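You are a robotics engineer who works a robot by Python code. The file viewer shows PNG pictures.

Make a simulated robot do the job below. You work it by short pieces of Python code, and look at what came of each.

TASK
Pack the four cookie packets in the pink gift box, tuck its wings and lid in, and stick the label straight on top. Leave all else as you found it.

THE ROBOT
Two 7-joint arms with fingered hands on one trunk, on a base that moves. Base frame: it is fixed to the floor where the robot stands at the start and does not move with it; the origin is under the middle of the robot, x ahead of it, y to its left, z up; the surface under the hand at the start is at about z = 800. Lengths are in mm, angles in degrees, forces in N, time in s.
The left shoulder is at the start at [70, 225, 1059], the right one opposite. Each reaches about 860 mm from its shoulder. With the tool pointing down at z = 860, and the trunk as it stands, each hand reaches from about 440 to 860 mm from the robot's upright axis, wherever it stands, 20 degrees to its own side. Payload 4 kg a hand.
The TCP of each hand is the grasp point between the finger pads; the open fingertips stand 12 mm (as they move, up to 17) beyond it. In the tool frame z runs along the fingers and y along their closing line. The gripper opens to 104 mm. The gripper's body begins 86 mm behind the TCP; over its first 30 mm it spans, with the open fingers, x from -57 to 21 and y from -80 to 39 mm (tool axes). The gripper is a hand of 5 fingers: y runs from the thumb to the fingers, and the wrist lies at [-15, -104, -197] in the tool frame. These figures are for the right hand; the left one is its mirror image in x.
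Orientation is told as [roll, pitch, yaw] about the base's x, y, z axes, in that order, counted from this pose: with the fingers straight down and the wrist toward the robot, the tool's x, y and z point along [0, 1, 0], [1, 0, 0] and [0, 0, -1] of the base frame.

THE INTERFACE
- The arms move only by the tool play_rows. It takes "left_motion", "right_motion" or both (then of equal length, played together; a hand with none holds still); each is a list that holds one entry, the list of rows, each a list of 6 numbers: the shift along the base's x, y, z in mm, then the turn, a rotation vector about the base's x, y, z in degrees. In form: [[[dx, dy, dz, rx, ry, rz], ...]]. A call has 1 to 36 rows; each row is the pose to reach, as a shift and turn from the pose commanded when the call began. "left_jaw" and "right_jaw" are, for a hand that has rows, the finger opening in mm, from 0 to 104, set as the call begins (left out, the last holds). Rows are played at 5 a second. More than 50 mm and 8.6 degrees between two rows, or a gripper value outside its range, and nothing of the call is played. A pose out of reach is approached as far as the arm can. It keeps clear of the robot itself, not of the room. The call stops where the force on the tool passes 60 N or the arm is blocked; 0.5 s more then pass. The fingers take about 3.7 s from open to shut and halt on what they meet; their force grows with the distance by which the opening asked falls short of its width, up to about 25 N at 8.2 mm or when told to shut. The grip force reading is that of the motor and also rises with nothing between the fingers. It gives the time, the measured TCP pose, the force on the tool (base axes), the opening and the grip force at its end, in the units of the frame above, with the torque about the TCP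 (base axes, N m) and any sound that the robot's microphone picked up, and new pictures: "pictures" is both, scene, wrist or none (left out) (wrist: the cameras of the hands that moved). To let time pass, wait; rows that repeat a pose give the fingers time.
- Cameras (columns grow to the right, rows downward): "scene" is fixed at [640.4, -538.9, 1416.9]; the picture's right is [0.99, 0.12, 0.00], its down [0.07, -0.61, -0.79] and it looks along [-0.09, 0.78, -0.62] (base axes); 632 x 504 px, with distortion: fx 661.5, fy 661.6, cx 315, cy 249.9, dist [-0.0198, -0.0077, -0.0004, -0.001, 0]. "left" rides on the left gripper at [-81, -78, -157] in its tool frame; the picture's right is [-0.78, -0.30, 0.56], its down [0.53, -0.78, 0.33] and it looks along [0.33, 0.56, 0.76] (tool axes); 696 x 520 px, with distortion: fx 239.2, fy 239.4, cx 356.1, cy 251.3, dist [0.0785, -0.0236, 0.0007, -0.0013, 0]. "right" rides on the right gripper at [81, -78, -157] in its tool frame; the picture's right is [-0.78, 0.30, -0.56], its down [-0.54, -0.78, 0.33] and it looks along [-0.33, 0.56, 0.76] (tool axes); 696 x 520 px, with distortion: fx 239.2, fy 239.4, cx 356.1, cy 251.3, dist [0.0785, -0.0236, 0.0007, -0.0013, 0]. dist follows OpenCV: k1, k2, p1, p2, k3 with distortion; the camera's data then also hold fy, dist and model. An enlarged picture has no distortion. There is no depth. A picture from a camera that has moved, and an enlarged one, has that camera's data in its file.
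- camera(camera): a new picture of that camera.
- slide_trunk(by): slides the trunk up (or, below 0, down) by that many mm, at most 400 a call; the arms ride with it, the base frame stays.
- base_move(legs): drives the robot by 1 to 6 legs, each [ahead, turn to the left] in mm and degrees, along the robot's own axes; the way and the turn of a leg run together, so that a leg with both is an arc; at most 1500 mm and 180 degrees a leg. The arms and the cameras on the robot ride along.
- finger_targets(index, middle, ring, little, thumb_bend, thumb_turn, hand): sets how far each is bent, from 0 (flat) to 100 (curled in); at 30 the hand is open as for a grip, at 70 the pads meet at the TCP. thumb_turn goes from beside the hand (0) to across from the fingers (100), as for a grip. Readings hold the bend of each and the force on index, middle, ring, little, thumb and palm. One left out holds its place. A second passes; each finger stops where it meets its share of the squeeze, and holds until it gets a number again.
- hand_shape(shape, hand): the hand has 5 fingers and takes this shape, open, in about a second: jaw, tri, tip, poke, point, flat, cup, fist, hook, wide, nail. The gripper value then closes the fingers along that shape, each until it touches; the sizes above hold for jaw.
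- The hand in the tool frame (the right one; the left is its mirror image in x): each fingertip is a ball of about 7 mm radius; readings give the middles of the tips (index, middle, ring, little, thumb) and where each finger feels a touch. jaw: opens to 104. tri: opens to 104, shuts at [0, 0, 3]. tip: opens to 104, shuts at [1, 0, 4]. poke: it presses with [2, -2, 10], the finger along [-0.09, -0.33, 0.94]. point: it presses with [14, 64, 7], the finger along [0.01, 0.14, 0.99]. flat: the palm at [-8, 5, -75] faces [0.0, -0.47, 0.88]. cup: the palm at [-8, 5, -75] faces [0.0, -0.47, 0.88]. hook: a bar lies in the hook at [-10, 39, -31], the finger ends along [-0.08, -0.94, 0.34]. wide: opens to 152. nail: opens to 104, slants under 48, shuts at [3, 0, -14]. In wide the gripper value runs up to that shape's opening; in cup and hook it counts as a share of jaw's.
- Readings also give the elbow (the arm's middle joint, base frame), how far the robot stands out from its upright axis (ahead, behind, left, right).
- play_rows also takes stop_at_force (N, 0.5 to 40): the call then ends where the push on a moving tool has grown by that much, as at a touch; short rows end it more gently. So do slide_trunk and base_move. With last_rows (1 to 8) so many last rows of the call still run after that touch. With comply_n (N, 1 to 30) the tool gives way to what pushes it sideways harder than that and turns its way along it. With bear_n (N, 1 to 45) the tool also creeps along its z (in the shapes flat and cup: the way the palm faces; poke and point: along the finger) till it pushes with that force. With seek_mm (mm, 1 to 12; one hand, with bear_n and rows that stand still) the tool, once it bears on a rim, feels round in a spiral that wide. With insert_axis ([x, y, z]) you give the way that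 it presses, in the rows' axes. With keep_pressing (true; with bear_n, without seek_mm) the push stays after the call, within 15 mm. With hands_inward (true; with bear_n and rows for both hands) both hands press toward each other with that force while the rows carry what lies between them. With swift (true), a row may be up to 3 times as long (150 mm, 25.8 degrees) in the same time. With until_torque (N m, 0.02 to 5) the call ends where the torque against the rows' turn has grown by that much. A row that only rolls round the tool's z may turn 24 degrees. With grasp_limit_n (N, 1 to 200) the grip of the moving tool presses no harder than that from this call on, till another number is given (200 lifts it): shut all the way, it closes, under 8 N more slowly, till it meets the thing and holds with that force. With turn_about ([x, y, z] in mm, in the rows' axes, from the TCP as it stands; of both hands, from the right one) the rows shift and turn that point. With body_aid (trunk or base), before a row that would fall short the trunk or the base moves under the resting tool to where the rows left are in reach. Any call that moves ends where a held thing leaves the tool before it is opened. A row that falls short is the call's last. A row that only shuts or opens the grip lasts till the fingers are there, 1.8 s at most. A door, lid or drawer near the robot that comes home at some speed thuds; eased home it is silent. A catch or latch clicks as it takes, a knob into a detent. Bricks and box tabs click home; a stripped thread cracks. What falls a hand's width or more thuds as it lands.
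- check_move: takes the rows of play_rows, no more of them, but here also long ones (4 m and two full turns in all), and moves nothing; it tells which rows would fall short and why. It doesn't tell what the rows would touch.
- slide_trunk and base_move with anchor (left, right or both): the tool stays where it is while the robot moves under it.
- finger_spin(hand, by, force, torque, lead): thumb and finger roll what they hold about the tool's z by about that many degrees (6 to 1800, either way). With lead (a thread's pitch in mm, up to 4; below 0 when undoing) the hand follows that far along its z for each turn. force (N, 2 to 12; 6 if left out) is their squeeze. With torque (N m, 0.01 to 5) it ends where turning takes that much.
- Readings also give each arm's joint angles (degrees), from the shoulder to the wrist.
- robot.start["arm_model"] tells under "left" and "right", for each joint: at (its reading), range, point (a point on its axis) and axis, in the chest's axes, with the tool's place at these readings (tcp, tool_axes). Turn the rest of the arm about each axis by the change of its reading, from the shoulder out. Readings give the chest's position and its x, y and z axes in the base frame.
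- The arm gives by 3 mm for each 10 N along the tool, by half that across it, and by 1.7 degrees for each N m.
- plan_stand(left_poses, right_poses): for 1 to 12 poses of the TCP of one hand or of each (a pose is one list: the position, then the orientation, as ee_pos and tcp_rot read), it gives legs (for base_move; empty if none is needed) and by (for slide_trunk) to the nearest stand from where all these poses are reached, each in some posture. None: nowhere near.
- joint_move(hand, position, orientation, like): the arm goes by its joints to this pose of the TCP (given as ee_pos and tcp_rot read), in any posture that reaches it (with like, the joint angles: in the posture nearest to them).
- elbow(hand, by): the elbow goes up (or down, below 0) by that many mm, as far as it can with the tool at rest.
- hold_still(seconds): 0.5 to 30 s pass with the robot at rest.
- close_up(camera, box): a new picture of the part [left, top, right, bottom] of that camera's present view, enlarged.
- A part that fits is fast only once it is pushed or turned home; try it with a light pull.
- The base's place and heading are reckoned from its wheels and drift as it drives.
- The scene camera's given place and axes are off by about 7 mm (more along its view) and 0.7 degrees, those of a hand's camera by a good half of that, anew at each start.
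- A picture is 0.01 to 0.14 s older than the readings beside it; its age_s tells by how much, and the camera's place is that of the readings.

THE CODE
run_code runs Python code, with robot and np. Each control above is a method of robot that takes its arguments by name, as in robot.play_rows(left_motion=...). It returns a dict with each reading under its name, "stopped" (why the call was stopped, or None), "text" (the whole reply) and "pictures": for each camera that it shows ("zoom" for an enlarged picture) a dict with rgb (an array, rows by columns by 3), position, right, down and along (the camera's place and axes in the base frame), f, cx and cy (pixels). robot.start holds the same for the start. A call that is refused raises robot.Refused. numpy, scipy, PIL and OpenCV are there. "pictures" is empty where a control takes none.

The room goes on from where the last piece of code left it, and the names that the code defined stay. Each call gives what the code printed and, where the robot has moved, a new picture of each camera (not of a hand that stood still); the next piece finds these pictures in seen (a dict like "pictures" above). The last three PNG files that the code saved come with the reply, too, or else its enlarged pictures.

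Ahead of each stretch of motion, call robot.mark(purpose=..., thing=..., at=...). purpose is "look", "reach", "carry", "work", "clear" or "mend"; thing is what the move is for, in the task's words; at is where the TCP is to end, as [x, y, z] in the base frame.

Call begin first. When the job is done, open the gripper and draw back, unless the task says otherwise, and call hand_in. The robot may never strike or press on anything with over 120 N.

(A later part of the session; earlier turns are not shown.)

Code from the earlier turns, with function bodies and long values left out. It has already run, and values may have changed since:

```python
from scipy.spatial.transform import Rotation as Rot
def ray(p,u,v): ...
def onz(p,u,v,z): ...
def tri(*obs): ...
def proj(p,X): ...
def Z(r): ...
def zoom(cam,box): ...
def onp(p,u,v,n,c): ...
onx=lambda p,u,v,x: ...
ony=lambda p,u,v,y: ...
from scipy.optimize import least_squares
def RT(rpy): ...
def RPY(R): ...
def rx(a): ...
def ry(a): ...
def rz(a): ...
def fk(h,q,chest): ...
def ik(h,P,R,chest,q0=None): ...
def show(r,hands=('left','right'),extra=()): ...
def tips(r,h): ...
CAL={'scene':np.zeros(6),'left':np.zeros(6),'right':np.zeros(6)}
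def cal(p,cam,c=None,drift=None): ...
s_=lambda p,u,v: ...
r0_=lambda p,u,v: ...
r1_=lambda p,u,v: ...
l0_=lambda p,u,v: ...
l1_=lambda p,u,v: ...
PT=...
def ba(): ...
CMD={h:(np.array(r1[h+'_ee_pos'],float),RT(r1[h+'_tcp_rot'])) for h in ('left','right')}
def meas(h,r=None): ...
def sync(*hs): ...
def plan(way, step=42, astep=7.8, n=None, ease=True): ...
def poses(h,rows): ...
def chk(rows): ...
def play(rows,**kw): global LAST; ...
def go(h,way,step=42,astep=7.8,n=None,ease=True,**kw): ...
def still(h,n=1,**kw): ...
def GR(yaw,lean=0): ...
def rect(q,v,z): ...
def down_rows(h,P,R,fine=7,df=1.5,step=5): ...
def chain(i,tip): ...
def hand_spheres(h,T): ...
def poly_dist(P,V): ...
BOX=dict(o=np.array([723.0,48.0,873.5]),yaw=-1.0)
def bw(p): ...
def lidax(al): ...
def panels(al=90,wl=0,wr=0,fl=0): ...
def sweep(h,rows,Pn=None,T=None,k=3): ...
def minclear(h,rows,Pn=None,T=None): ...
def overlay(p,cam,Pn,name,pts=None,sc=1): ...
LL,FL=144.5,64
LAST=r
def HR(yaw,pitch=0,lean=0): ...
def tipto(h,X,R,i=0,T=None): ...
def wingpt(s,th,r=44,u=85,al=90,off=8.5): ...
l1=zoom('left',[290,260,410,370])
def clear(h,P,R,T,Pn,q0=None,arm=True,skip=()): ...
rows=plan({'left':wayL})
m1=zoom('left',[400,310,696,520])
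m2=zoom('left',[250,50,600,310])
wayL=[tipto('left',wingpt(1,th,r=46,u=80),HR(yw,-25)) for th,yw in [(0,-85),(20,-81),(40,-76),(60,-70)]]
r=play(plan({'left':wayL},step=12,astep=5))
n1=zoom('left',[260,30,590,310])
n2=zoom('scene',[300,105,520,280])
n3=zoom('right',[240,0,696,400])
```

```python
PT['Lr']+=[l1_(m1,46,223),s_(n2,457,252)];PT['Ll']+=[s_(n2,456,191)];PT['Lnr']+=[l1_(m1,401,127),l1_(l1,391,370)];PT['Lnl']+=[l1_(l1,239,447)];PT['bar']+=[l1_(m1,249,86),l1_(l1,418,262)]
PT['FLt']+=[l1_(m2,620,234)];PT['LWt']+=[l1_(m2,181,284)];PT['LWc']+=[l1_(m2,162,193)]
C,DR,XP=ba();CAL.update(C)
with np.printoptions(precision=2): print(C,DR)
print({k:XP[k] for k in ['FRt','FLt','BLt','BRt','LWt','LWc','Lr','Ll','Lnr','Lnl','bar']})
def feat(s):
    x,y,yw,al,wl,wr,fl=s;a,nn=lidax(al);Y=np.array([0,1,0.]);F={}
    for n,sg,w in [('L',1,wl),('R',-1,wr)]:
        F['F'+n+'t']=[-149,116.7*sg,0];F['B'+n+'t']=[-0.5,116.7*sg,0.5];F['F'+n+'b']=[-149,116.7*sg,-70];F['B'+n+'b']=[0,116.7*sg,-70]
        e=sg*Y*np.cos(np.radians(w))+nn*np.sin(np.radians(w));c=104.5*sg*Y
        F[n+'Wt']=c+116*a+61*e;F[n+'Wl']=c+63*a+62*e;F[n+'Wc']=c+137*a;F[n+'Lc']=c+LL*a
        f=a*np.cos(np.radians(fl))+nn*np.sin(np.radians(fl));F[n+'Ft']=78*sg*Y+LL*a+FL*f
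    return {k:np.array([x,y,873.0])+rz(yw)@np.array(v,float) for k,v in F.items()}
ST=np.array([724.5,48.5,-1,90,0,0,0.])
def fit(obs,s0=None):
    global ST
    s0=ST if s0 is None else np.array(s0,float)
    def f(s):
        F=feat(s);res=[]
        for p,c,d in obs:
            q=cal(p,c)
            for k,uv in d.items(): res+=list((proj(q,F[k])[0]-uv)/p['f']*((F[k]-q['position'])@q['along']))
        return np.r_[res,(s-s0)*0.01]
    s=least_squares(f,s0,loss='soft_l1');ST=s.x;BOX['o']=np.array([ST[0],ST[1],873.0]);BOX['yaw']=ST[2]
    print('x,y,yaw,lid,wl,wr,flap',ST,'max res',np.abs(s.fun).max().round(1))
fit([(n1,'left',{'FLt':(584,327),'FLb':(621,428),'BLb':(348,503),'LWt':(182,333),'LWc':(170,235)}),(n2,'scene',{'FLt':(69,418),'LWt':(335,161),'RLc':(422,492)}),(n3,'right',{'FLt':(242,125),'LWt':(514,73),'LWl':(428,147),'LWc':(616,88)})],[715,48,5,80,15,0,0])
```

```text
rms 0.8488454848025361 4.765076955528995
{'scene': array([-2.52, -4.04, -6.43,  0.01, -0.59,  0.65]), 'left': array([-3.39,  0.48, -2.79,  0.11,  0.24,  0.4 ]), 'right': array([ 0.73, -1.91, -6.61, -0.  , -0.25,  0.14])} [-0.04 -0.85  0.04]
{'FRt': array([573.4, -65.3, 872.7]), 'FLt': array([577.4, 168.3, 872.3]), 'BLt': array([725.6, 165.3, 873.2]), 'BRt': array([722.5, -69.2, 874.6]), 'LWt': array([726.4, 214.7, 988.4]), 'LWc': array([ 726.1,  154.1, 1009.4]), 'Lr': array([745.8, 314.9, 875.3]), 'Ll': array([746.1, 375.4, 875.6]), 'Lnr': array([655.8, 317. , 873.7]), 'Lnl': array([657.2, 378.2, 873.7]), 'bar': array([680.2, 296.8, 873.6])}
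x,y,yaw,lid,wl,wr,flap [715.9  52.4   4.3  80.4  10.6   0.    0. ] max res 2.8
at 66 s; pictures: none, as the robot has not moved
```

```python
def armarm(PL,RL,PR,RR_,TL=None,TR=None):
    A,NA=hand_spheres('left',LAST['left_fingertips'] if TL is None else TL);B,NB=hand_spheres('right',LAST['right_fingertips'] if TR is None else TR)
    a=PL+A[:,:3]@RL.T;b=PR+B[:,:3]@RR_.T;d=np.linalg.norm(a[:,None]-b[None],axis=2)-A[:,3][:,None]-B[:,3][None]
    i,j=np.unravel_index(d.argmin(),d.shape);return round(float(d[i,j]),1),NA[i],NB[j]
a,nn=lidax(ST[3]);ax=rz(ST[2])@a;c0_=bw([0,104.5,0])
PL,RL=CMD['left'];tE=np.array([-18.8,39,-20.]);E=PL+RL@tE;print('edge pt',E,'u',(E-c0_)@ax,'r',np.linalg.norm(np.cross(E-c0_,ax)))
wayL=[]
for d in (15,30,45):
    Q=Rot.from_rotvec(ax*np.radians(d)).as_matrix();R=rz(d*1.1)@RL;E2=c0_+Q@(E-c0_);wayL.append((E2-R@tE,R))
    o,q=clear('left',*wayL[-1],LAST['left_fingertips'],panels(ST[3],ST[4]+d))
    print(d,E2,wayL[-1][0],RPY(R),q,armarm(*wayL[-1],*CMD['right']),[(a_,float(b[0]),b[1]) for a_,b in sorted(o.items(),key=lambda x:x[1][0])[:3]])
rows=plan({'left':wayL},step=12,astep=5);chk(rows)
```

```text
edge pt [676.3 211.1 961.1] u 91.51237078669251 r 58.058789489969634
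15 [662.7 204.8 958.8] [661.8 237.7 924.1] [ -0.  -25.  -53.5] [ 11.9  42.7   0.8 111.6  84.5 -66.4 -36.3] (149.2, 'indexD', 'ringP') [('wingL', -2.2, 'indexD'), ('lid', 21.6, 'indexD'), ('flap', 50.7, 'indexM')]
30 [651.1 195.3 956.7] [641.  226.5 922.1] [ -0. -25. -37.] [  3.2  29.6   9.1 126.5  59.6 -70.1 -19.3] (145.2, 'indexD', 'ringP') [('wingL', -1.9, 'indexP'), ('lid', 22.4, 'indexD'), ('flap', 49.8, 'indexM')]
45 [642.4 183.  955.1] [623.8 210.  920.5] [ -0.  -25.  -20.5] [ -0.5  12.3   8.6 138.1  32.2 -77.2 -10.4] (140.2, 'indexD', 'ringP') [('wingL', -2.7, 'indexP'), ('lid', 23.3, 'indexD'), ('flap', 48.6, 'indexP')]
11 rows: every row is in reach
left fingertips at the last pose, as now bent (base frame): [[675.0, 177.0, 948.0], [600.0, 229.0, 971.0], [601.0, 245.0, 974.0], [604.0, 257.0, 978.0], [634.0, 187.0, 958.0]]
at 66 s; pictures: scene
```

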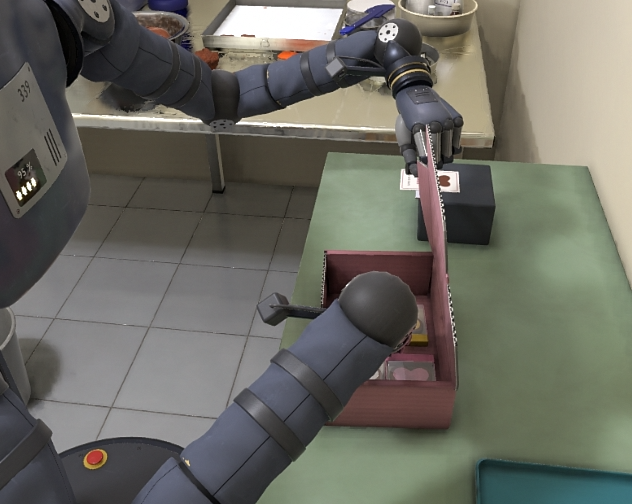

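```python
wl=[(P+np.array([2*(i+1),-1*(i+1),0]),R) for i,(P,R) in enumerate(wayL[:2])]
r=play(plan({'left':wl},step=12,astep=5));show(r)
def look():
    return zoom('left',[260,20,640,320]),zoom('scene',[290,105,510,280]),zoom('right',[240,0,696,400])
n1,n2,n3=look()
```

```text
t 68.2 stopped None
  left ee_pos [646.6, 223.9, 925.5]
  left tcp_rot [-0.7, -25.2, -36.6]
  left wrist_force [-0.2, 3.1, 0.6]
  left gripper_width 0.0
  left finger forces [2.3, 0.1, 0.0, 0.1, 2.4, 0.0]
  left bend [29.0, 100.0, 100.0, 100.0, 99.0, 87.0]
  left fingertips [[-14.2, 62.9, 0.3], [7.7, -6.9, -57.8], [25.1, -10.2, -62.5], [36.4, -9.5, -67.6], [-18.1, 31.0, -27.2]]
  left joint angles [2.7, 43.9, 1.3, 125.9, 62.9, -56.9, -10.6]
  left elbow [259.3, 458.2, 922.3]
  right ee_pos [622.6, 2.4, 813.7]
  right tcp_rot [0.0, -0.2, 88.6]
  right wrist_force [0.3, -0.6, 5.2]
  right gripper_width 73.2
  right finger forces [3.6, 0.0, 0.0, 0.0, 2.0, 0.0]
  right bend [42.0, 94.0, 96.0, 97.0, 41.0, 100.0]
  right fingertips [[-0.3, 42.4, 3.8], [-9.1, -3.7, -48.6], [-25.4, -7.6, -56.1], [-36.5, -7.8, -63.4], [0.0, -44.7, 3.1]]
  right joint angles [38.2, 19.1, -45.7, 97.4, 64.4, -80.4, -37.3]
  right elbow [430.1, -320.5, 919.4]
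  | left_touch: [[-18.9, 47.6, -43.6], -, -, -, [-18.6, 36.9, -19.9]]
  | right_touch: [[2.2, 47.6, 11.3], -, -, -, [3.6, -50.3, 11.1]]
  | left joints allow a turn about the tool's z of: [200.0, -100.0]
  | robot x, y, heading: [156.4, -0.7, -0.4]
  | chest position: [154.3, 2.2, 1159.2]
at 68 s; pictures: scene, left, 107_zoom.png, 108_zoom.png, 109_zoom.png
```

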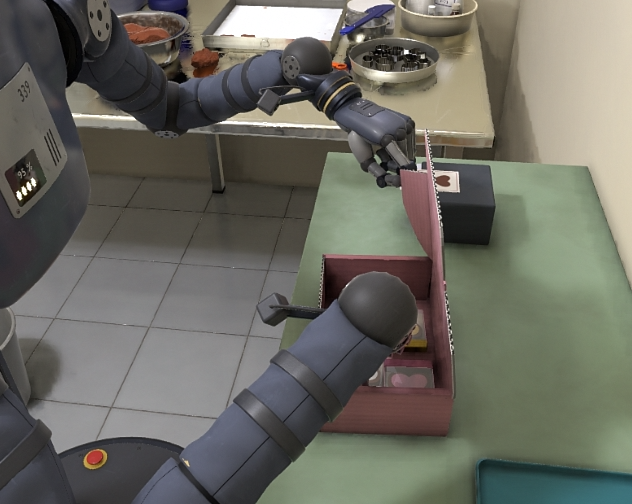

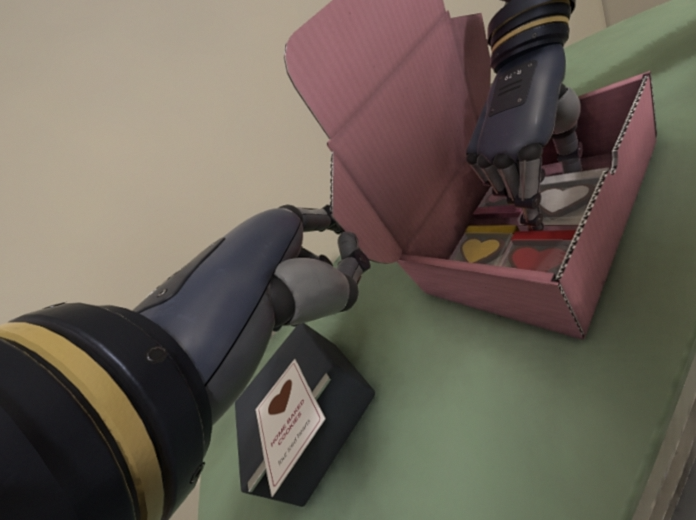

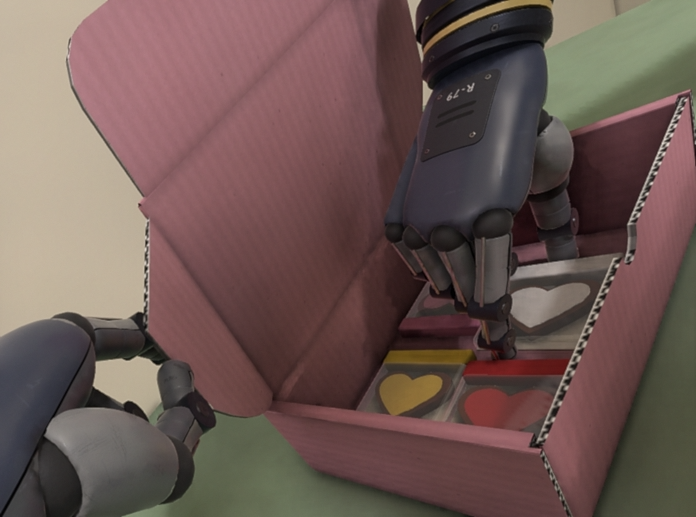

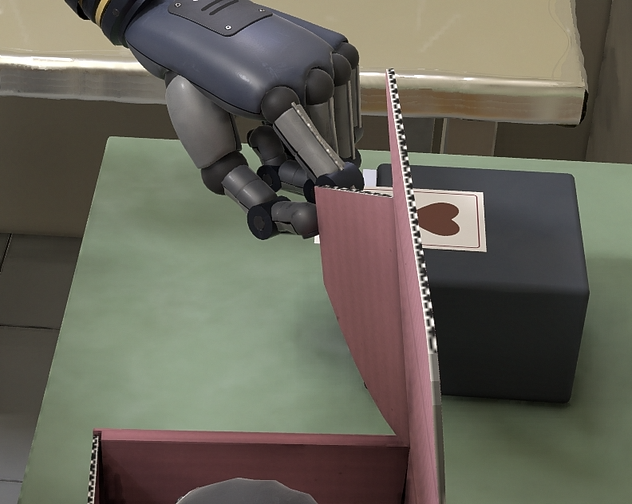

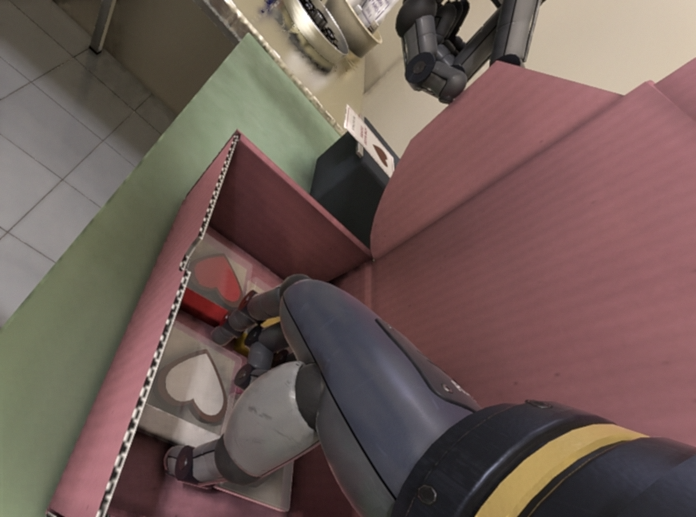

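```python
fit([(n1,'left',{'FLt':(541,450),'FRt':(690,90),'BLb':(317,470),'LWt':(151,325),'LWc':(150,219)}),(n2,'scene',{'FLt':(94,429),'LWt':(316,187),'LWc':(391,197)}),(n3,'right',{'FLt':(237,130),'LWt':(497,60),'LWl':(411,139),'LWc':(622,95)})],[713,43,4,82,35,0,0])
print(tips(r,'left'),meas('left')[0]+meas('left')[1]@np.array([-18.9,47.6,-43.6]),meas('left')[0]+meas('left')[1]@np.array([-18.6,36.9,-19.9]),feat(ST)['LWt'],feat(ST)['LWc'])
```

```text
x,y,yaw,lid,wl,wr,flap [711.1  40.9   3.7  80.8  32.5   0.    0. ] max res 2.8
[[683.9 178.5 952.2]
 [626.9 249.  974.8]
 [633.4 266.  977.4]
 [638.9 276.  982.2]
 [649.2 199.9 963.5]] [655.2 194.6 985.4] [655.6 194.4 959.4] [650.3 193.2 982.2] [ 682.5  143.8 1008.2]
at 68 s; pictures: none, as the robot has not moved
```

```python
robot.mark(purpose='work',thing='gift box (hold it down)',at=[622.6,2.4,812])
sync('right')
r=still('right',4,bear_n=14,keep_pressing=True);show(r,['right'])
robot.mark(purpose='work',thing='left wing of the gift box',at=[635,150,922])
r=robot.finger_targets(hand='left',thumb_bend=62);LAST=r;show(r)
n1,n2,n3=look()
```

```text
t 69.3 stopped None
  right ee_pos [623.0, 3.1, 813.6]
  right tcp_rot [-0.2, -0.4, 88.8]
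  right wrist_force [-1.5, -2.8, 16.0]
  right gripper_width 72.3
  right finger forces [7.9, 0.0, 0.0, 0.0, 6.9, 0.0]
  right bend [43.0, 94.0, 96.0, 97.0, 41.0, 100.0]
  right fingertips [[-0.3, 42.4, 3.8], [-9.1, -3.7, -48.6], [-25.4, -7.6, -56.1], [-36.5, -7.8, -63.4], [0.0, -44.7, 3.1]]
  right joint angles [38.3, 19.0, -45.7, 97.1, 64.5, -80.2, -37.6]
  right elbow [430.1, -320.5, 919.4]
  | left_touch: [[-20.0, 48.0, -42.3], -, -, -, [-18.8, 38.7, -22.0]]
  | right_touch: [[2.8, 46.6, 11.3], -, -, -, [3.6, -51.2, 11.1]]
  | right joints allow a turn about the tool's z of: [120.0, -150.0]
  | robot x, y, heading: [156.3, -0.7, -0.4]
  | chest position: [154.1, 1.8, 1158.5]
t 70.2 stopped None
  left ee_pos [646.2, 223.5, 924.1]
  left tcp_rot [-0.4, -25.1, -36.8]
  left wrist_force [0.6, 0.6, 0.9]
  left gripper_width 67.1
  left finger forces [1.7, 0.0, 0.1, 0.0, 0.0, 0.1]
  left bend [29.0, 100.0, 100.0, 100.0, 36.0, 87.0]
  left fingertips [[-12.6, 62.6, 0.1], [7.7, -6.9, -57.8], [25.1, -10.2, -62.5], [36.4, -9.5, -67.6], [-17.6, -18.8, 3.0]]
  left joint angles [2.9, 43.8, 1.1, 125.7, 62.8, -57.1, -10.7]
  left elbow [258.9, 455.2, 919.8]
  right ee_pos [623.0, 3.0, 813.6]
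  right tcp_rot [-0.2, -0.4, 88.9]
  right wrist_force [-1.7, -0.9, 15.2]
  right gripper_width 72.3
  right finger forces [7.8, 0.0, 0.1, 0.1, 6.7, 0.1]
  right bend [43.0, 94.0, 96.0, 97.0, 41.0, 100.0]
  right fingertips [[-0.3, 42.4, 3.8], [-9.1, -3.7, -48.6], [-25.4, -7.6, -56.1], [-36.5, -7.8, -63.4], [0.0, -44.7, 3.1]]
  right joint angles [38.3, 19.0, -45.7, 97.1, 64.5, -80.2, -37.6]
  right elbow [430.1, -320.5, 919.4]
  | left_touch: [[-19.6, 47.4, -42.8], -, -, -, -]
  | right_touch: [[3.4, 45.9, 11.4], -, -, -, [3.9, -50.7, 11.2]]
  | robot x, y, heading: [156.4, -0.7, -0.4]
  | chest position: [154.1, 1.6, 1158.5]
at 70 s; pictures: scene, left, 113_zoom.png, 114_zoom.png, 115_zoom.png
```

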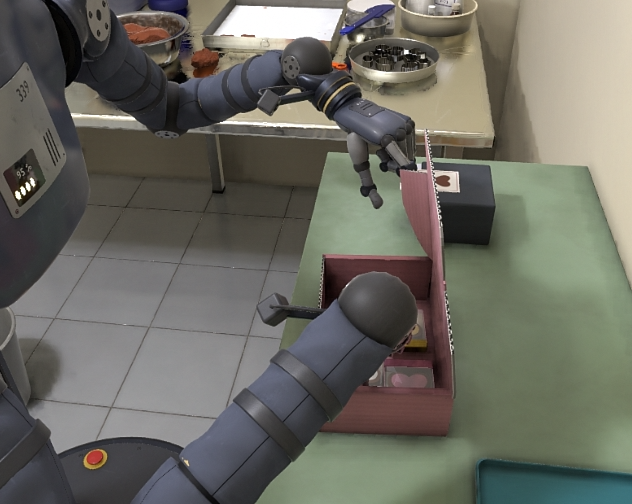

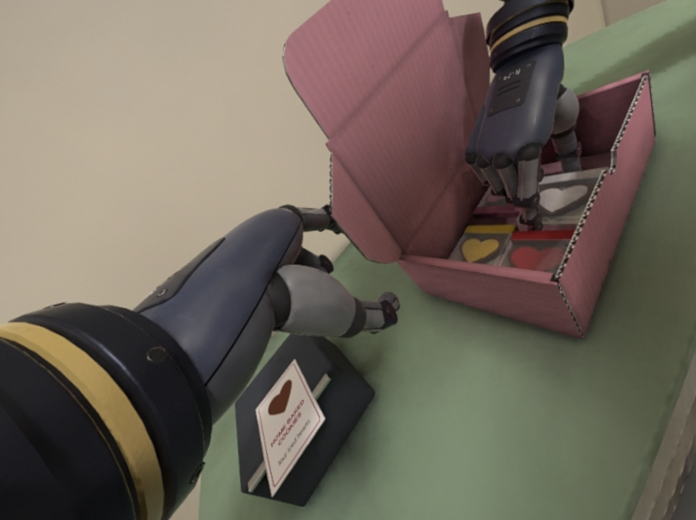

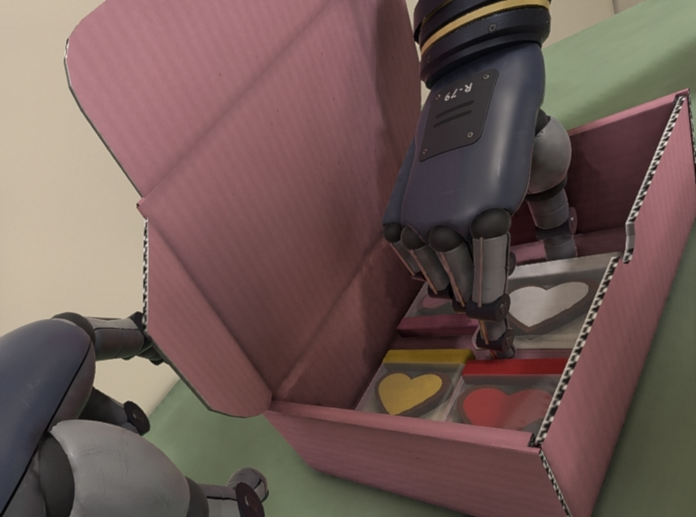

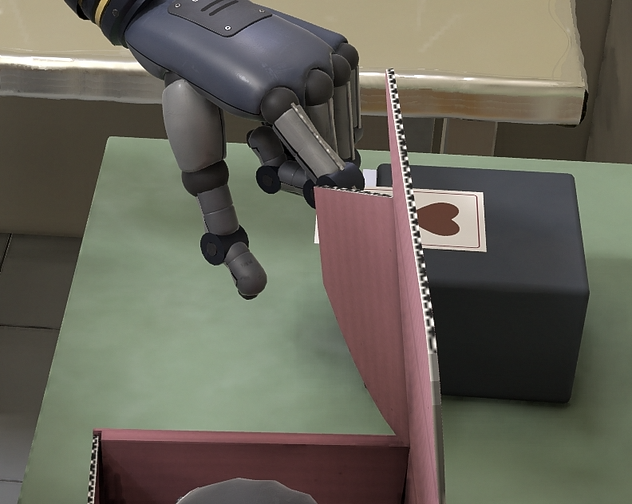

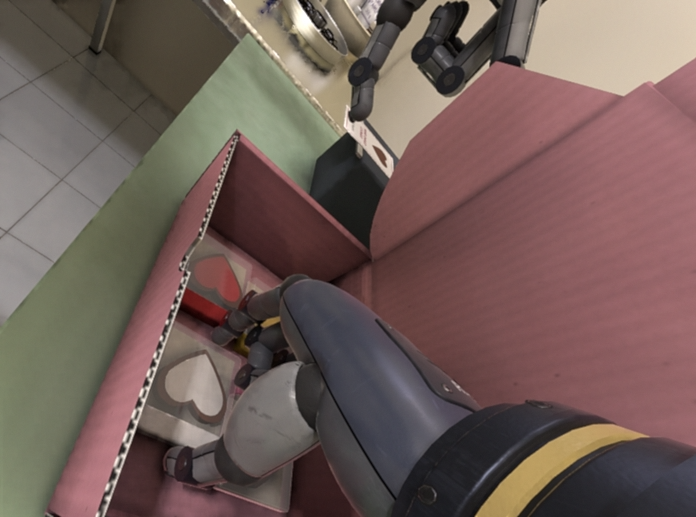

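```python
sync('left')
wayL=[tipto('left',wingpt(1,th,r=rr,u=78,al=81),HR(yw,-25)) for th,rr,yw in [(45,40,-38),(60,45,-39),(75,47,-40),(92,47,-41)]]
rows=plan({'left':wayL},step=11,astep=5)
print(armarm(*wayL[-1],*meas('right')));chk(rows)
r=play(rows);show(r)
n1,n2,n3=look()
```

```text
(106.8, 'indexD', 'middleP')
6 rows: every row is in reach
left fingertips at the last pose, as now bent (base frame): [[646.0, 148.0, 941.0], [594.0, 222.0, 965.0], [600.0, 237.0, 968.0], [607.0, 248.0, 972.0], [587.0, 192.0, 904.0]]
t 71.7 stopped None
  left ee_pos [612.7, 197.2, 915.8]
  left tcp_rot [0.4, -24.9, -40.8]
  left wrist_force [0.9, 2.2, -0.4]
  left gripper_width 71.5
  left finger forces [2.0, 0.1, 0.0, 0.0, 0.1, 0.0]
  left bend [29.0, 100.0, 100.0, 100.0, 44.0, 92.0]
  left fingertips [[-11.3, 62.8, -0.1], [7.7, -6.9, -57.8], [25.1, -10.2, -62.5], [36.4, -9.5, -67.6], [-18.1, -24.4, 3.2]]
  left joint angles [-2.2, 43.6, 0.7, 131.6, 61.4, -56.2, -10.8]
  left elbow [237.4, 452.6, 917.7]
  right ee_pos [622.7, 3.2, 813.6]
  right tcp_rot [-0.2, -0.5, 88.8]
  right wrist_force [-1.5, -2.2, 14.7]
  right gripper_width 72.5
  right finger forces [7.2, 0.0, 0.0, 0.0, 7.4, 0.0]
  right bend [43.0, 94.0, 96.0, 97.0, 41.0, 100.0]
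  right fingertips [[1.1, 41.6, 3.3], [-9.1, -3.7, -48.6], [-25.4, -7.6, -56.1], [-36.5, -7.8, -63.4], [0.0, -44.7, 3.1]]
  right joint angles [38.3, 19.0, -45.7, 97.1, 64.6, -80.2, -37.7]
  right elbow [430.1, -320.5, 919.4]
  | left_touch: [[-15.8, 68.0, 6.2], -, -, -, -]
  | right_touch: [[4.6, 45.9, 10.9], -, -, -, [3.5, -50.9, 11.7]]
  | left joints allow a turn about the tool's z of: [210.0, -100.0]
  | robot x, y, heading: [156.3, -0.7, -0.3]
  | chest position: [154.1, 1.6, 1158.5]
at 72 s; pictures: scene, left, 119_zoom.png, 120_zoom.png, 121_zoom.png
```

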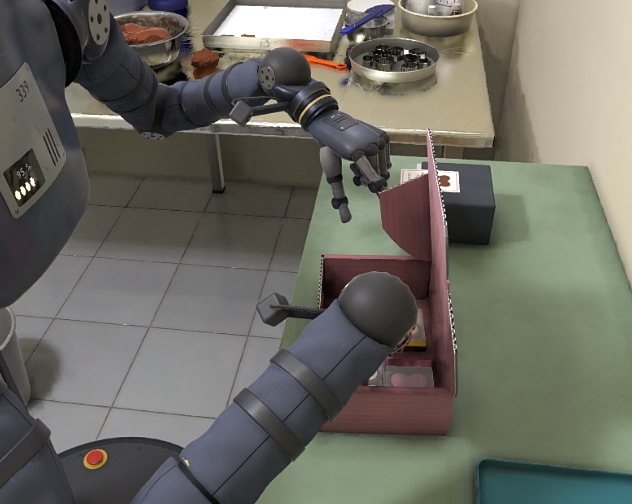

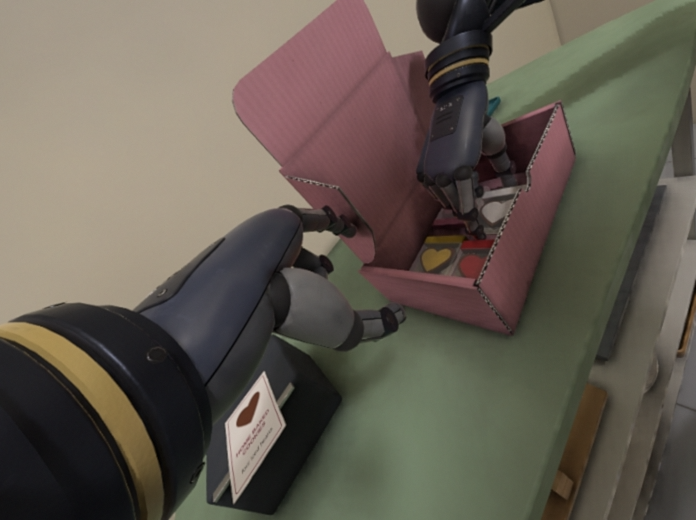

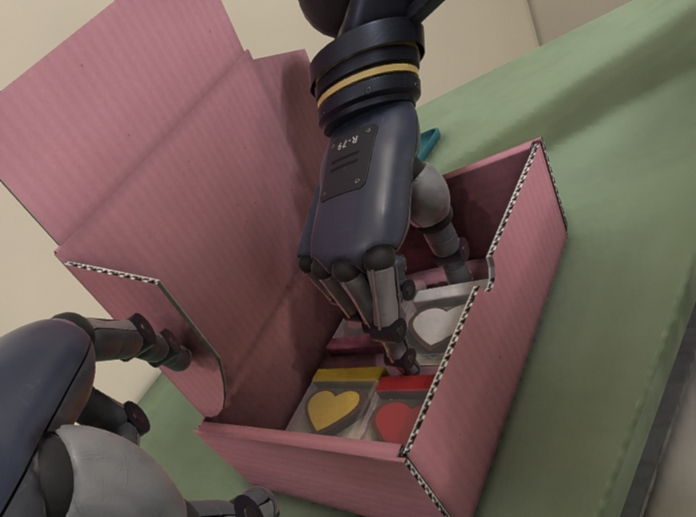

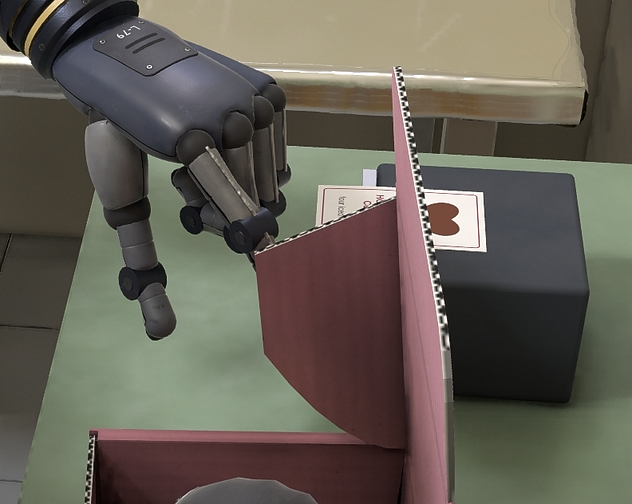

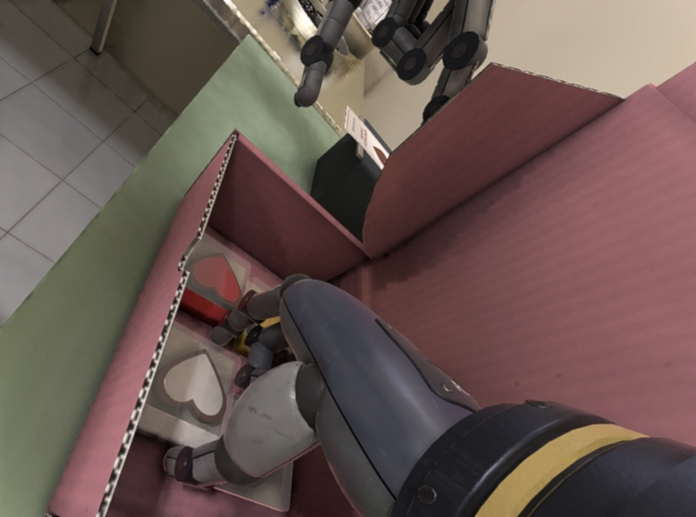

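```python
wayL=[tipto('left',wingpt(1,th,r=rr,u=78,al=81.5),HR(yw,-25)) for th,rr,yw in [(107,47,-42),(124,47,-43)]]
print(armarm(*wayL[-1],*meas('right')))
r=play(plan({'left':wayL},step=8,astep=5));show(r,['left'])
n1,n2,n3=look()
```

```text
(85.0, 'indexD', 'palm')
t 73.4 stopped None
  left ee_pos [616.9, 170.1, 916.2]
  left tcp_rot [0.6, -25.0, -43.2]
  left wrist_force [-0.6, 1.4, 0.8]
  left gripper_width 71.0
  left finger forces [1.4, 0.0, 0.1, 0.0, 0.0, 0.0]
  left bend [30.0, 100.0, 100.0, 100.0, 44.0, 92.0]
  left fingertips [[-13.0, 60.8, 1.0], [7.7, -6.9, -57.8], [25.1, -10.2, -62.5], [36.4, -9.5, -67.6], [-18.1, -24.4, 3.2]]
  left joint angles [3.0, 41.6, -5.1, 130.9, 58.8, -57.7, -9.8]
  left elbow [260.2, 443.8, 911.4]
  | left_touch: [[-16.9, 67.5, 6.2], -, -, -, -]
  | right_touch: [[3.7, 46.1, 11.7], -, -, -, [4.5, -51.2, 10.8]]
  | left joints allow a turn about the tool's z of: [210.0, -100.0]
  | robot x, y, heading: [156.4, -0.7, -0.4]
  | chest position: [153.9, 1.6, 1158.5]
at 73 s; pictures: scene, left, 124_zoom.png, 125_zoom.png, 126_zoom.png
```

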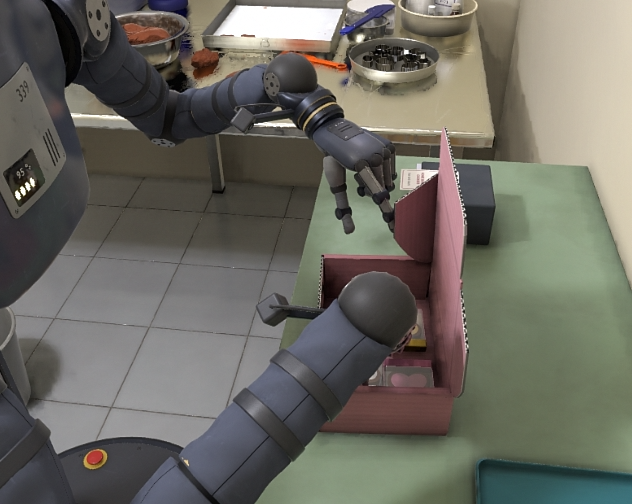

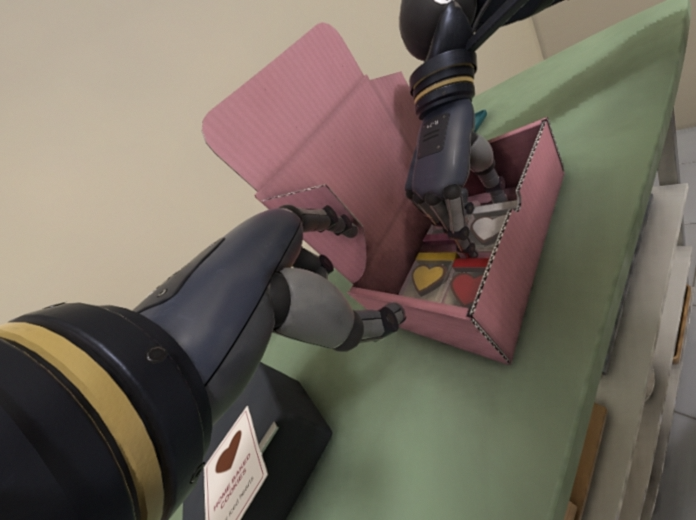

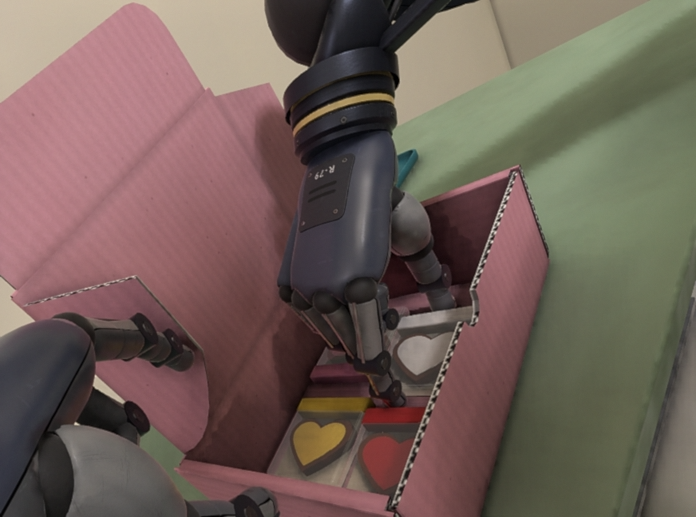

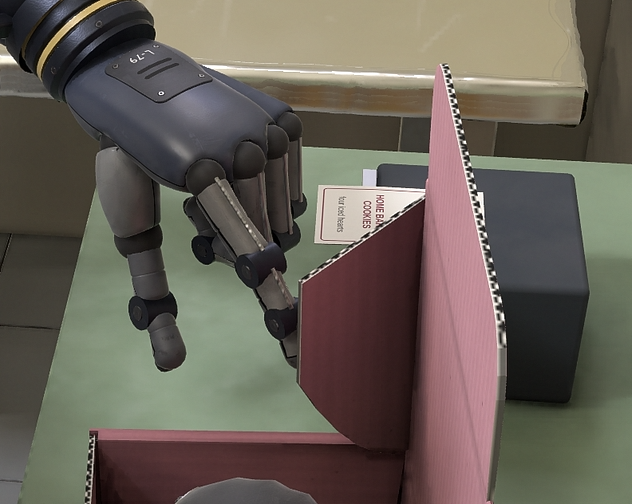

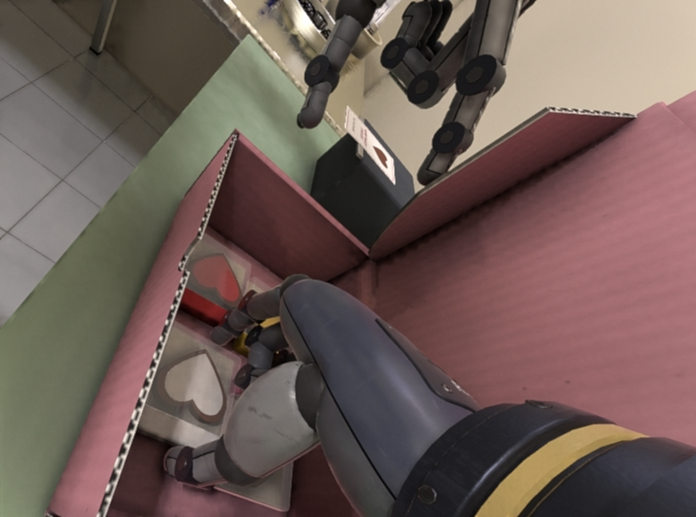

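```python
fit([(n1,'left',{'FRt':(519,165),'BLt':(176,469),'LWt':(136,276),'LWc':(29,304)}),(n2,'scene',{'FLt':(91,429),'LWt':(301,281),'LWc':(425,197)}),(n3,'right',{'FLt':(236,129),'LWt':(549,109),'LWc':(635,116)})],[711,41,4,86,120,0,0])
wayL=[tipto('left',wingpt(1,96,r=50,u=78,al=ST[3]-1),HR(-43,-25))]
robot.mark(purpose='clear',thing='left wing of the gift box',at=wayL[0][0].round().tolist())
r=play(plan({'left':wayL},step=12,astep=5));show(r,['left'])
n1,n2,n3=look()
```

```text
x,y,yaw,lid,wl,wr,flap [711.2  41.1   4.1  87.  119.6   0.    0. ] max res 2.4
t 74.2 stopped None
  left ee_pos [618.1, 193.5, 921.6]
  left tcp_rot [0.7, -25.0, -43.2]
  left wrist_force [-0.7, 0.0, -0.1]
  left gripper_width 71.0
  left finger forces [1.0, 0.1, 0.0, 0.0, 0.0, 0.0]
  left bend [30.0, 100.0, 100.0, 100.0, 44.0, 92.0]
  left fingertips [[-13.0, 60.8, 1.0], [7.7, -6.9, -57.8], [25.1, -10.2, -62.5], [36.4, -9.5, -67.6], [-18.1, -24.4, 3.2]]
  left joint angles [1.0, 44.7, -1.1, 129.9, 64.4, -56.5, -12.7]
  left elbow [250.7, 457.0, 924.2]
  | left_touch: [[-17.3, 67.2, 5.9], -, -, -, -]
  | right_touch: [[3.9, 45.7, 11.3], -, -, -, [4.5, -51.8, 11.0]]
  | left joints allow a turn about the tool's z of: [200.0, -100.0]
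  | robot x, y, heading: [156.4, -0.7, -0.4]
  | chest position: [153.9, 1.6, 1158.5]
at 74 s; pictures: scene, left, 129_zoom.png, 130_zoom.png, 131_zoom.png
```

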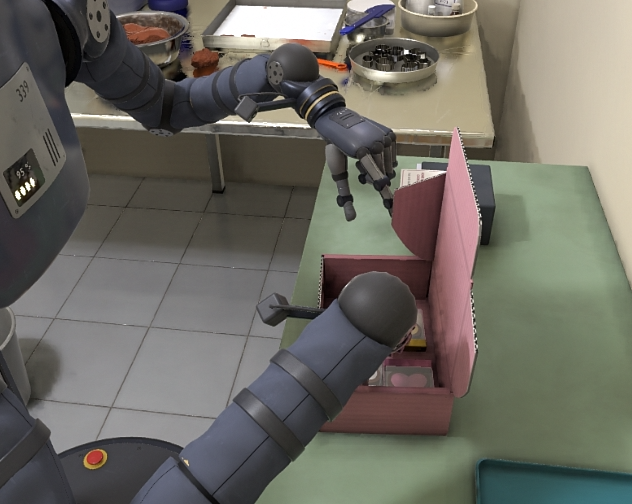

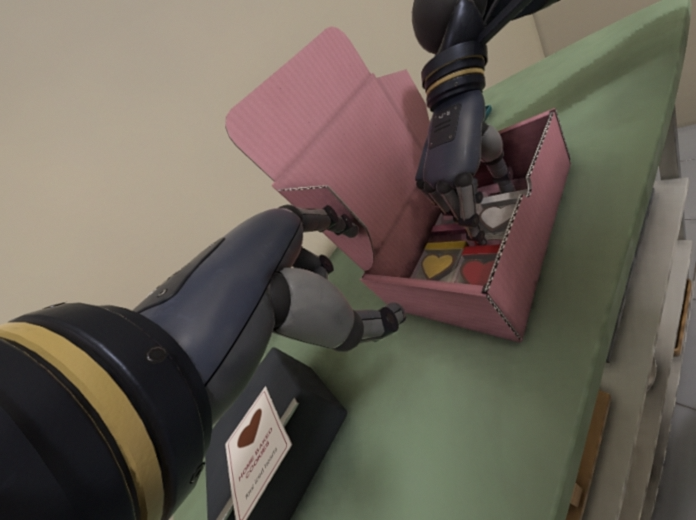

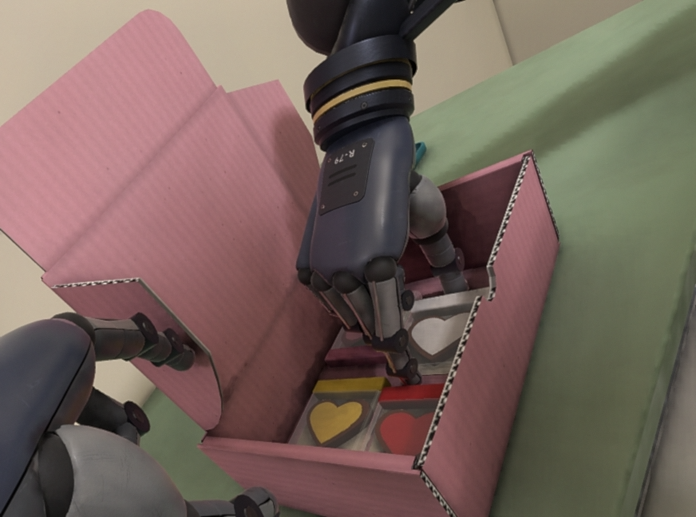

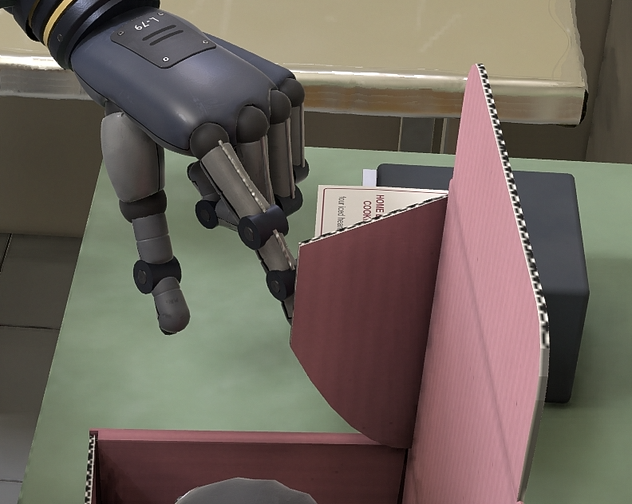

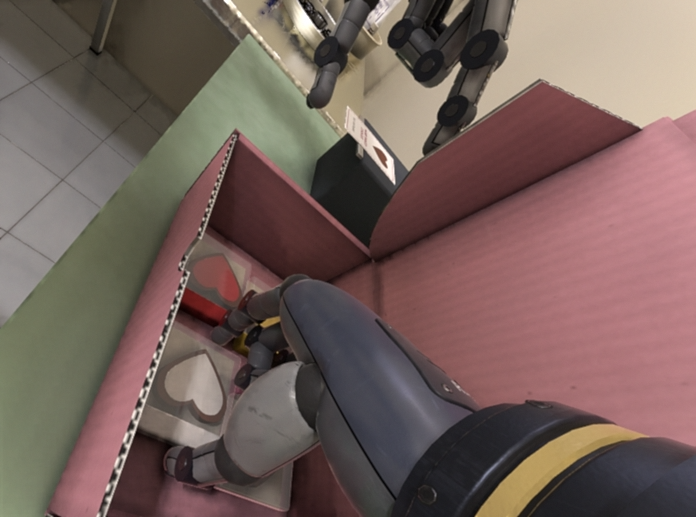

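```python
def flapax(al,fl):
    a,nn=lidax(al);t=np.radians(fl);return a*np.cos(t)+nn*np.sin(t),a*np.sin(t)-nn*np.cos(t)   # along the flap, its outer normal
def flappt(al,fl,y=0,r=None,off=0):
    a,nn=lidax(al);f,o=flapax(al,fl);return bw(np.array([0,y,0.])+LL*a+(FL if r is None else r)*f+off*o)
RFl=HR(-8,-74);fd=rz(-8)@np.array([1,0,0.]);YF=50
def edge_tip(al,fl,dz=0): return flappt(al,fl,YF)+10*fd+[0,0,7.5+dz]
print(tips(LAST,'left')[0])
app=[tipto('left',[643,178,972],HR(-37,-35)),tipto('left',[648,165,1035],HR(-26,-50)),tipto('left',[675,120,1094],HR(-15,-66)),tipto('left',edge_tip(90,0,9),RFl)]
rows=plan({'left':app});sweep('left',rows,panels(90,55),k=2);chk(rows)
print([armarm(P,R,*meas('right')) for P,R in poses('left',rows)][-4:])
q=None
for al,fl in [(90,0),(81,3),(86,30),(89,60),(90,90),(92,115),(93,145)]:
    X=edge_tip(al,fl) if fl<80 else flappt(al,fl,YF,54,8.5)
    P,R=tipto('left',X,RFl);o,q=clear('left',P,R,LAST['left_fingertips'],panels(al,55,0,fl),q);o2,_=clear('right',*meas('right'),LAST['right_fingertips'],panels(al,55,0,fl),arm=False)
    print(al,fl,X,q,[(a_,float(b[0]),b[1]) for a_,b in sorted(o.items(),key=lambda x:x[1][0])[:2]],armarm(P,R,*meas('right')),o2['flap'],o2['wingR'])
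```

```text
[649.7 146.  946.2]
[612.9 206.6 926.9] [('wingL', 6.9, 'indexD'), ('lid', 52.6, 'indexD')]
[610.6 218.7 939.1] [('wingL', 0.0, 'indexD'), ('lid', 60.9, 'indexD')]
[612.4 211.7 959.2] [('wingL', 4.0, 'indexD'), ('lid', 58.7, 'indexD')]
[616.6 198.  983.2] [('wingL', 29.5, 'indexD'), ('lid', 53.4, 'indexD')]
[ 624.1  180.8 1007.2] [('wingL', 36.5, 'thumbD'), ('flap', 45.5, 'indexD')]
[ 639.4  156.8 1031.3] [('flap', 35.1, 'indexD'), ('wingL', 38.2, 'thumbD')]
[ 660.8  132.3 1039.2] [('flap', 20.0, 'indexD'), ('wingL', 45.5, 'thumbD')]
[ 687.3  113.8 1039.8] [('flap', 7.7, 'indexD'), ('lid', 18.3, 'thumbD')]
[ 701.8  104.9 1039.8] [('lid', 3.2, 'thumbD'), ('flap', 3.4, 'thumbD')]
9 rows: every row is in reach
left fingertips at the last pose, as now bent (base frame): [[718.0, 90.0, 1097.0], [646.0, 122.0, 1048.0], [643.0, 139.0, 1047.0], [641.0, 151.0, 1048.0], [696.0, 87.0, 1015.0]]
[(137.0, 'thumbD', 'palm'), (126.3, 'thumbD', 'palm'), (103.8, 'camera', 'camera'), (83.4, 'camera', 'camera')]
90 0 [ 717.6   89.5 1089. ] [ -5.3 -13.5  -8.1 126.3  25.1 -13.9 -37.3] [('flap', 1.5, 'indexD'), ('lid', 3.2, 'thumbD')] (82.2, 'camera', 'camera') (np.float64(54.0), 'wrist') (np.float64(45.0), 'wrist')
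81 3 [ 681.7   87.  1085.8] [-12.2 -12.8 -10.7 131.6  24.7 -12.3 -37.9] [('flap', 1.5, 'indexD'), ('lid', 18.1, 'thumbD')] (92.4, 'camera', 'camera') (np.float64(33.3), 'wrist') (np.float64(27.3), 'wrist')
86 30 [ 671.8   86.3 1077.7] [-14.7 -11.4 -11.7 132.1  25.1 -10.  -38. ] [('flap', 1.5, 'indexD'), ('lid', 40.4, 'thumbD')] (91.6, 'thumbD', 'palm') (np.float64(37.1), 'wrist') (np.float64(37.6), 'wrist')
89 60 [ 659.2   85.4 1056. ] [-18.2  -7.8 -13.4 131.   26.1  -4.1 -37.6] [('flap', 1.5, 'indexD'), ('lid', 51.9, 'indexD')] (72.3, 'thumbD', 'palm') (np.float64(27.3), 'wrist') (np.float64(43.5), 'wrist')
90 90 [ 653.8   87.1 1026. ] [-20.1  -3.3 -14.6 127.4  27.    3.2 -36.1] [('flap', 0.2, 'indexD'), ('lid', 46.4, 'indexD')] (50.7, 'thumbD', 'palm') (np.float64(15.5), 'wrist') (np.float64(45.0), 'wrist')
92 115 [ 659.8   87.5 1004.1] [-19.3  -0.9 -15.1 123.2  27.5   7.7 -34.8] [('flap', 0.2, 'indexD'), ('Lo', 42.8, 'wrist')] (39.7, 'thumbD', 'palm') (np.float64(9.9), 'wrist') (np.float64(47.8), 'wrist')
93 145 [675.4  88.6 980. ] [-16.7   1.2 -15.6 117.3  28.   11.9 -33.2] [('flap', 0.2, 'indexD'), ('Lo', 15.9, 'wrist')] (37.3, 'thumbD', 'middleP') (np.float64(16.5), 'wrist') (np.float64(48.9), 'palm')
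at 74 s; pictures: scene
```

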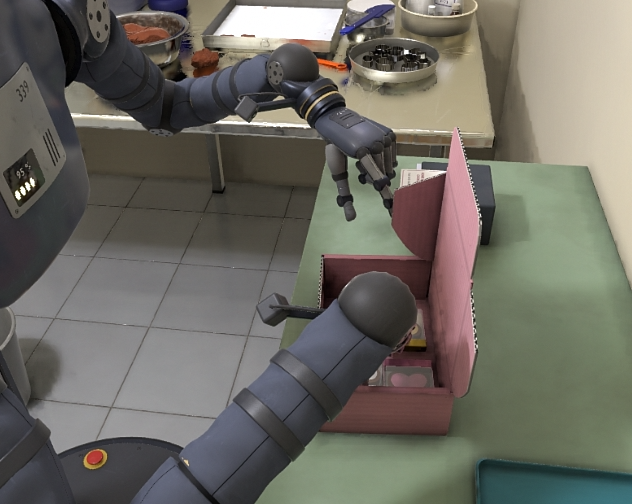

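```python
app=[tipto('left',[657,188,960],HR(-39,-31)),tipto('left',[652,172,1030],HR(-26,-49)),tipto('left',[675,122,1095],HR(-15,-66)),tipto('left',edge_tip(90,0,9)-[2,0,0],RFl)]
rows=plan({'left':app},step=36)
robot.mark(purpose='reach',thing='front flap of the lid',at=app[-1][0].round().tolist())
r=play(rows);show(r)
n1=zoom('left',[100,60,600,460]);n2=zoom('scene',[330,80,550,280]);n3=zoom('right',[240,0,696,400])
```

```text
t 77.2 stopped None
  left ee_pos [701.0, 105.6, 1039.1]
  left tcp_rot [1.1, -73.9, -9.0]
  left wrist_force [0.1, 0.7, -0.7]
  left gripper_width 67.6
  left finger forces [0.0, 0.0, 0.0, 0.0, 0.0, 0.1]
  left bend [29.0, 100.0, 100.0, 100.0, 43.0, 93.0]
  left fingertips [[-13.7, 61.6, 0.2], [7.7, -6.9, -57.8], [25.1, -10.2, -62.5], [36.4, -9.5, -67.6], [-18.2, -20.1, 3.2]]
  left joint angles [-3.7, -6.5, -11.9, 127.4, -3.0, -14.0, -5.2]
  left elbow [223.9, 183.8, 834.4]
  right ee_pos [622.7, 3.0, 813.6]
  right tcp_rot [-0.1, -0.3, 88.9]
  right wrist_force [-1.9, -1.5, 13.7]
  right gripper_width 72.6
  right finger forces [8.1, 0.0, 0.1, 0.0, 6.1, 0.1]
  right bend [42.0, 94.0, 96.0, 97.0, 42.0, 100.0]
  right fingertips [[0.7, 41.4, 3.8], [-9.1, -3.7, -48.6], [-25.4, -7.6, -56.1], [-36.7, -8.4, -62.9], [0.0, -44.7, 3.1]]
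  right joint angles [38.3, 19.0, -45.8, 97.1, 64.5, -80.3, -37.6]
  right elbow [430.1, -320.5, 919.4]
  | right_touch: [[4.4, 45.9, 10.1], -, -, -, [3.7, -50.0, 11.7]]
  | left joints allow a turn about the tool's z of: [300.0, 0.0]
  | robot x, y, heading: [156.4, -0.7, -0.4]
  | chest position: [154.0, 1.3, 1158.4]
at 77 s; pictures: scene, left, 136_zoom.png, 137_zoom.png, 138_zoom.png
```

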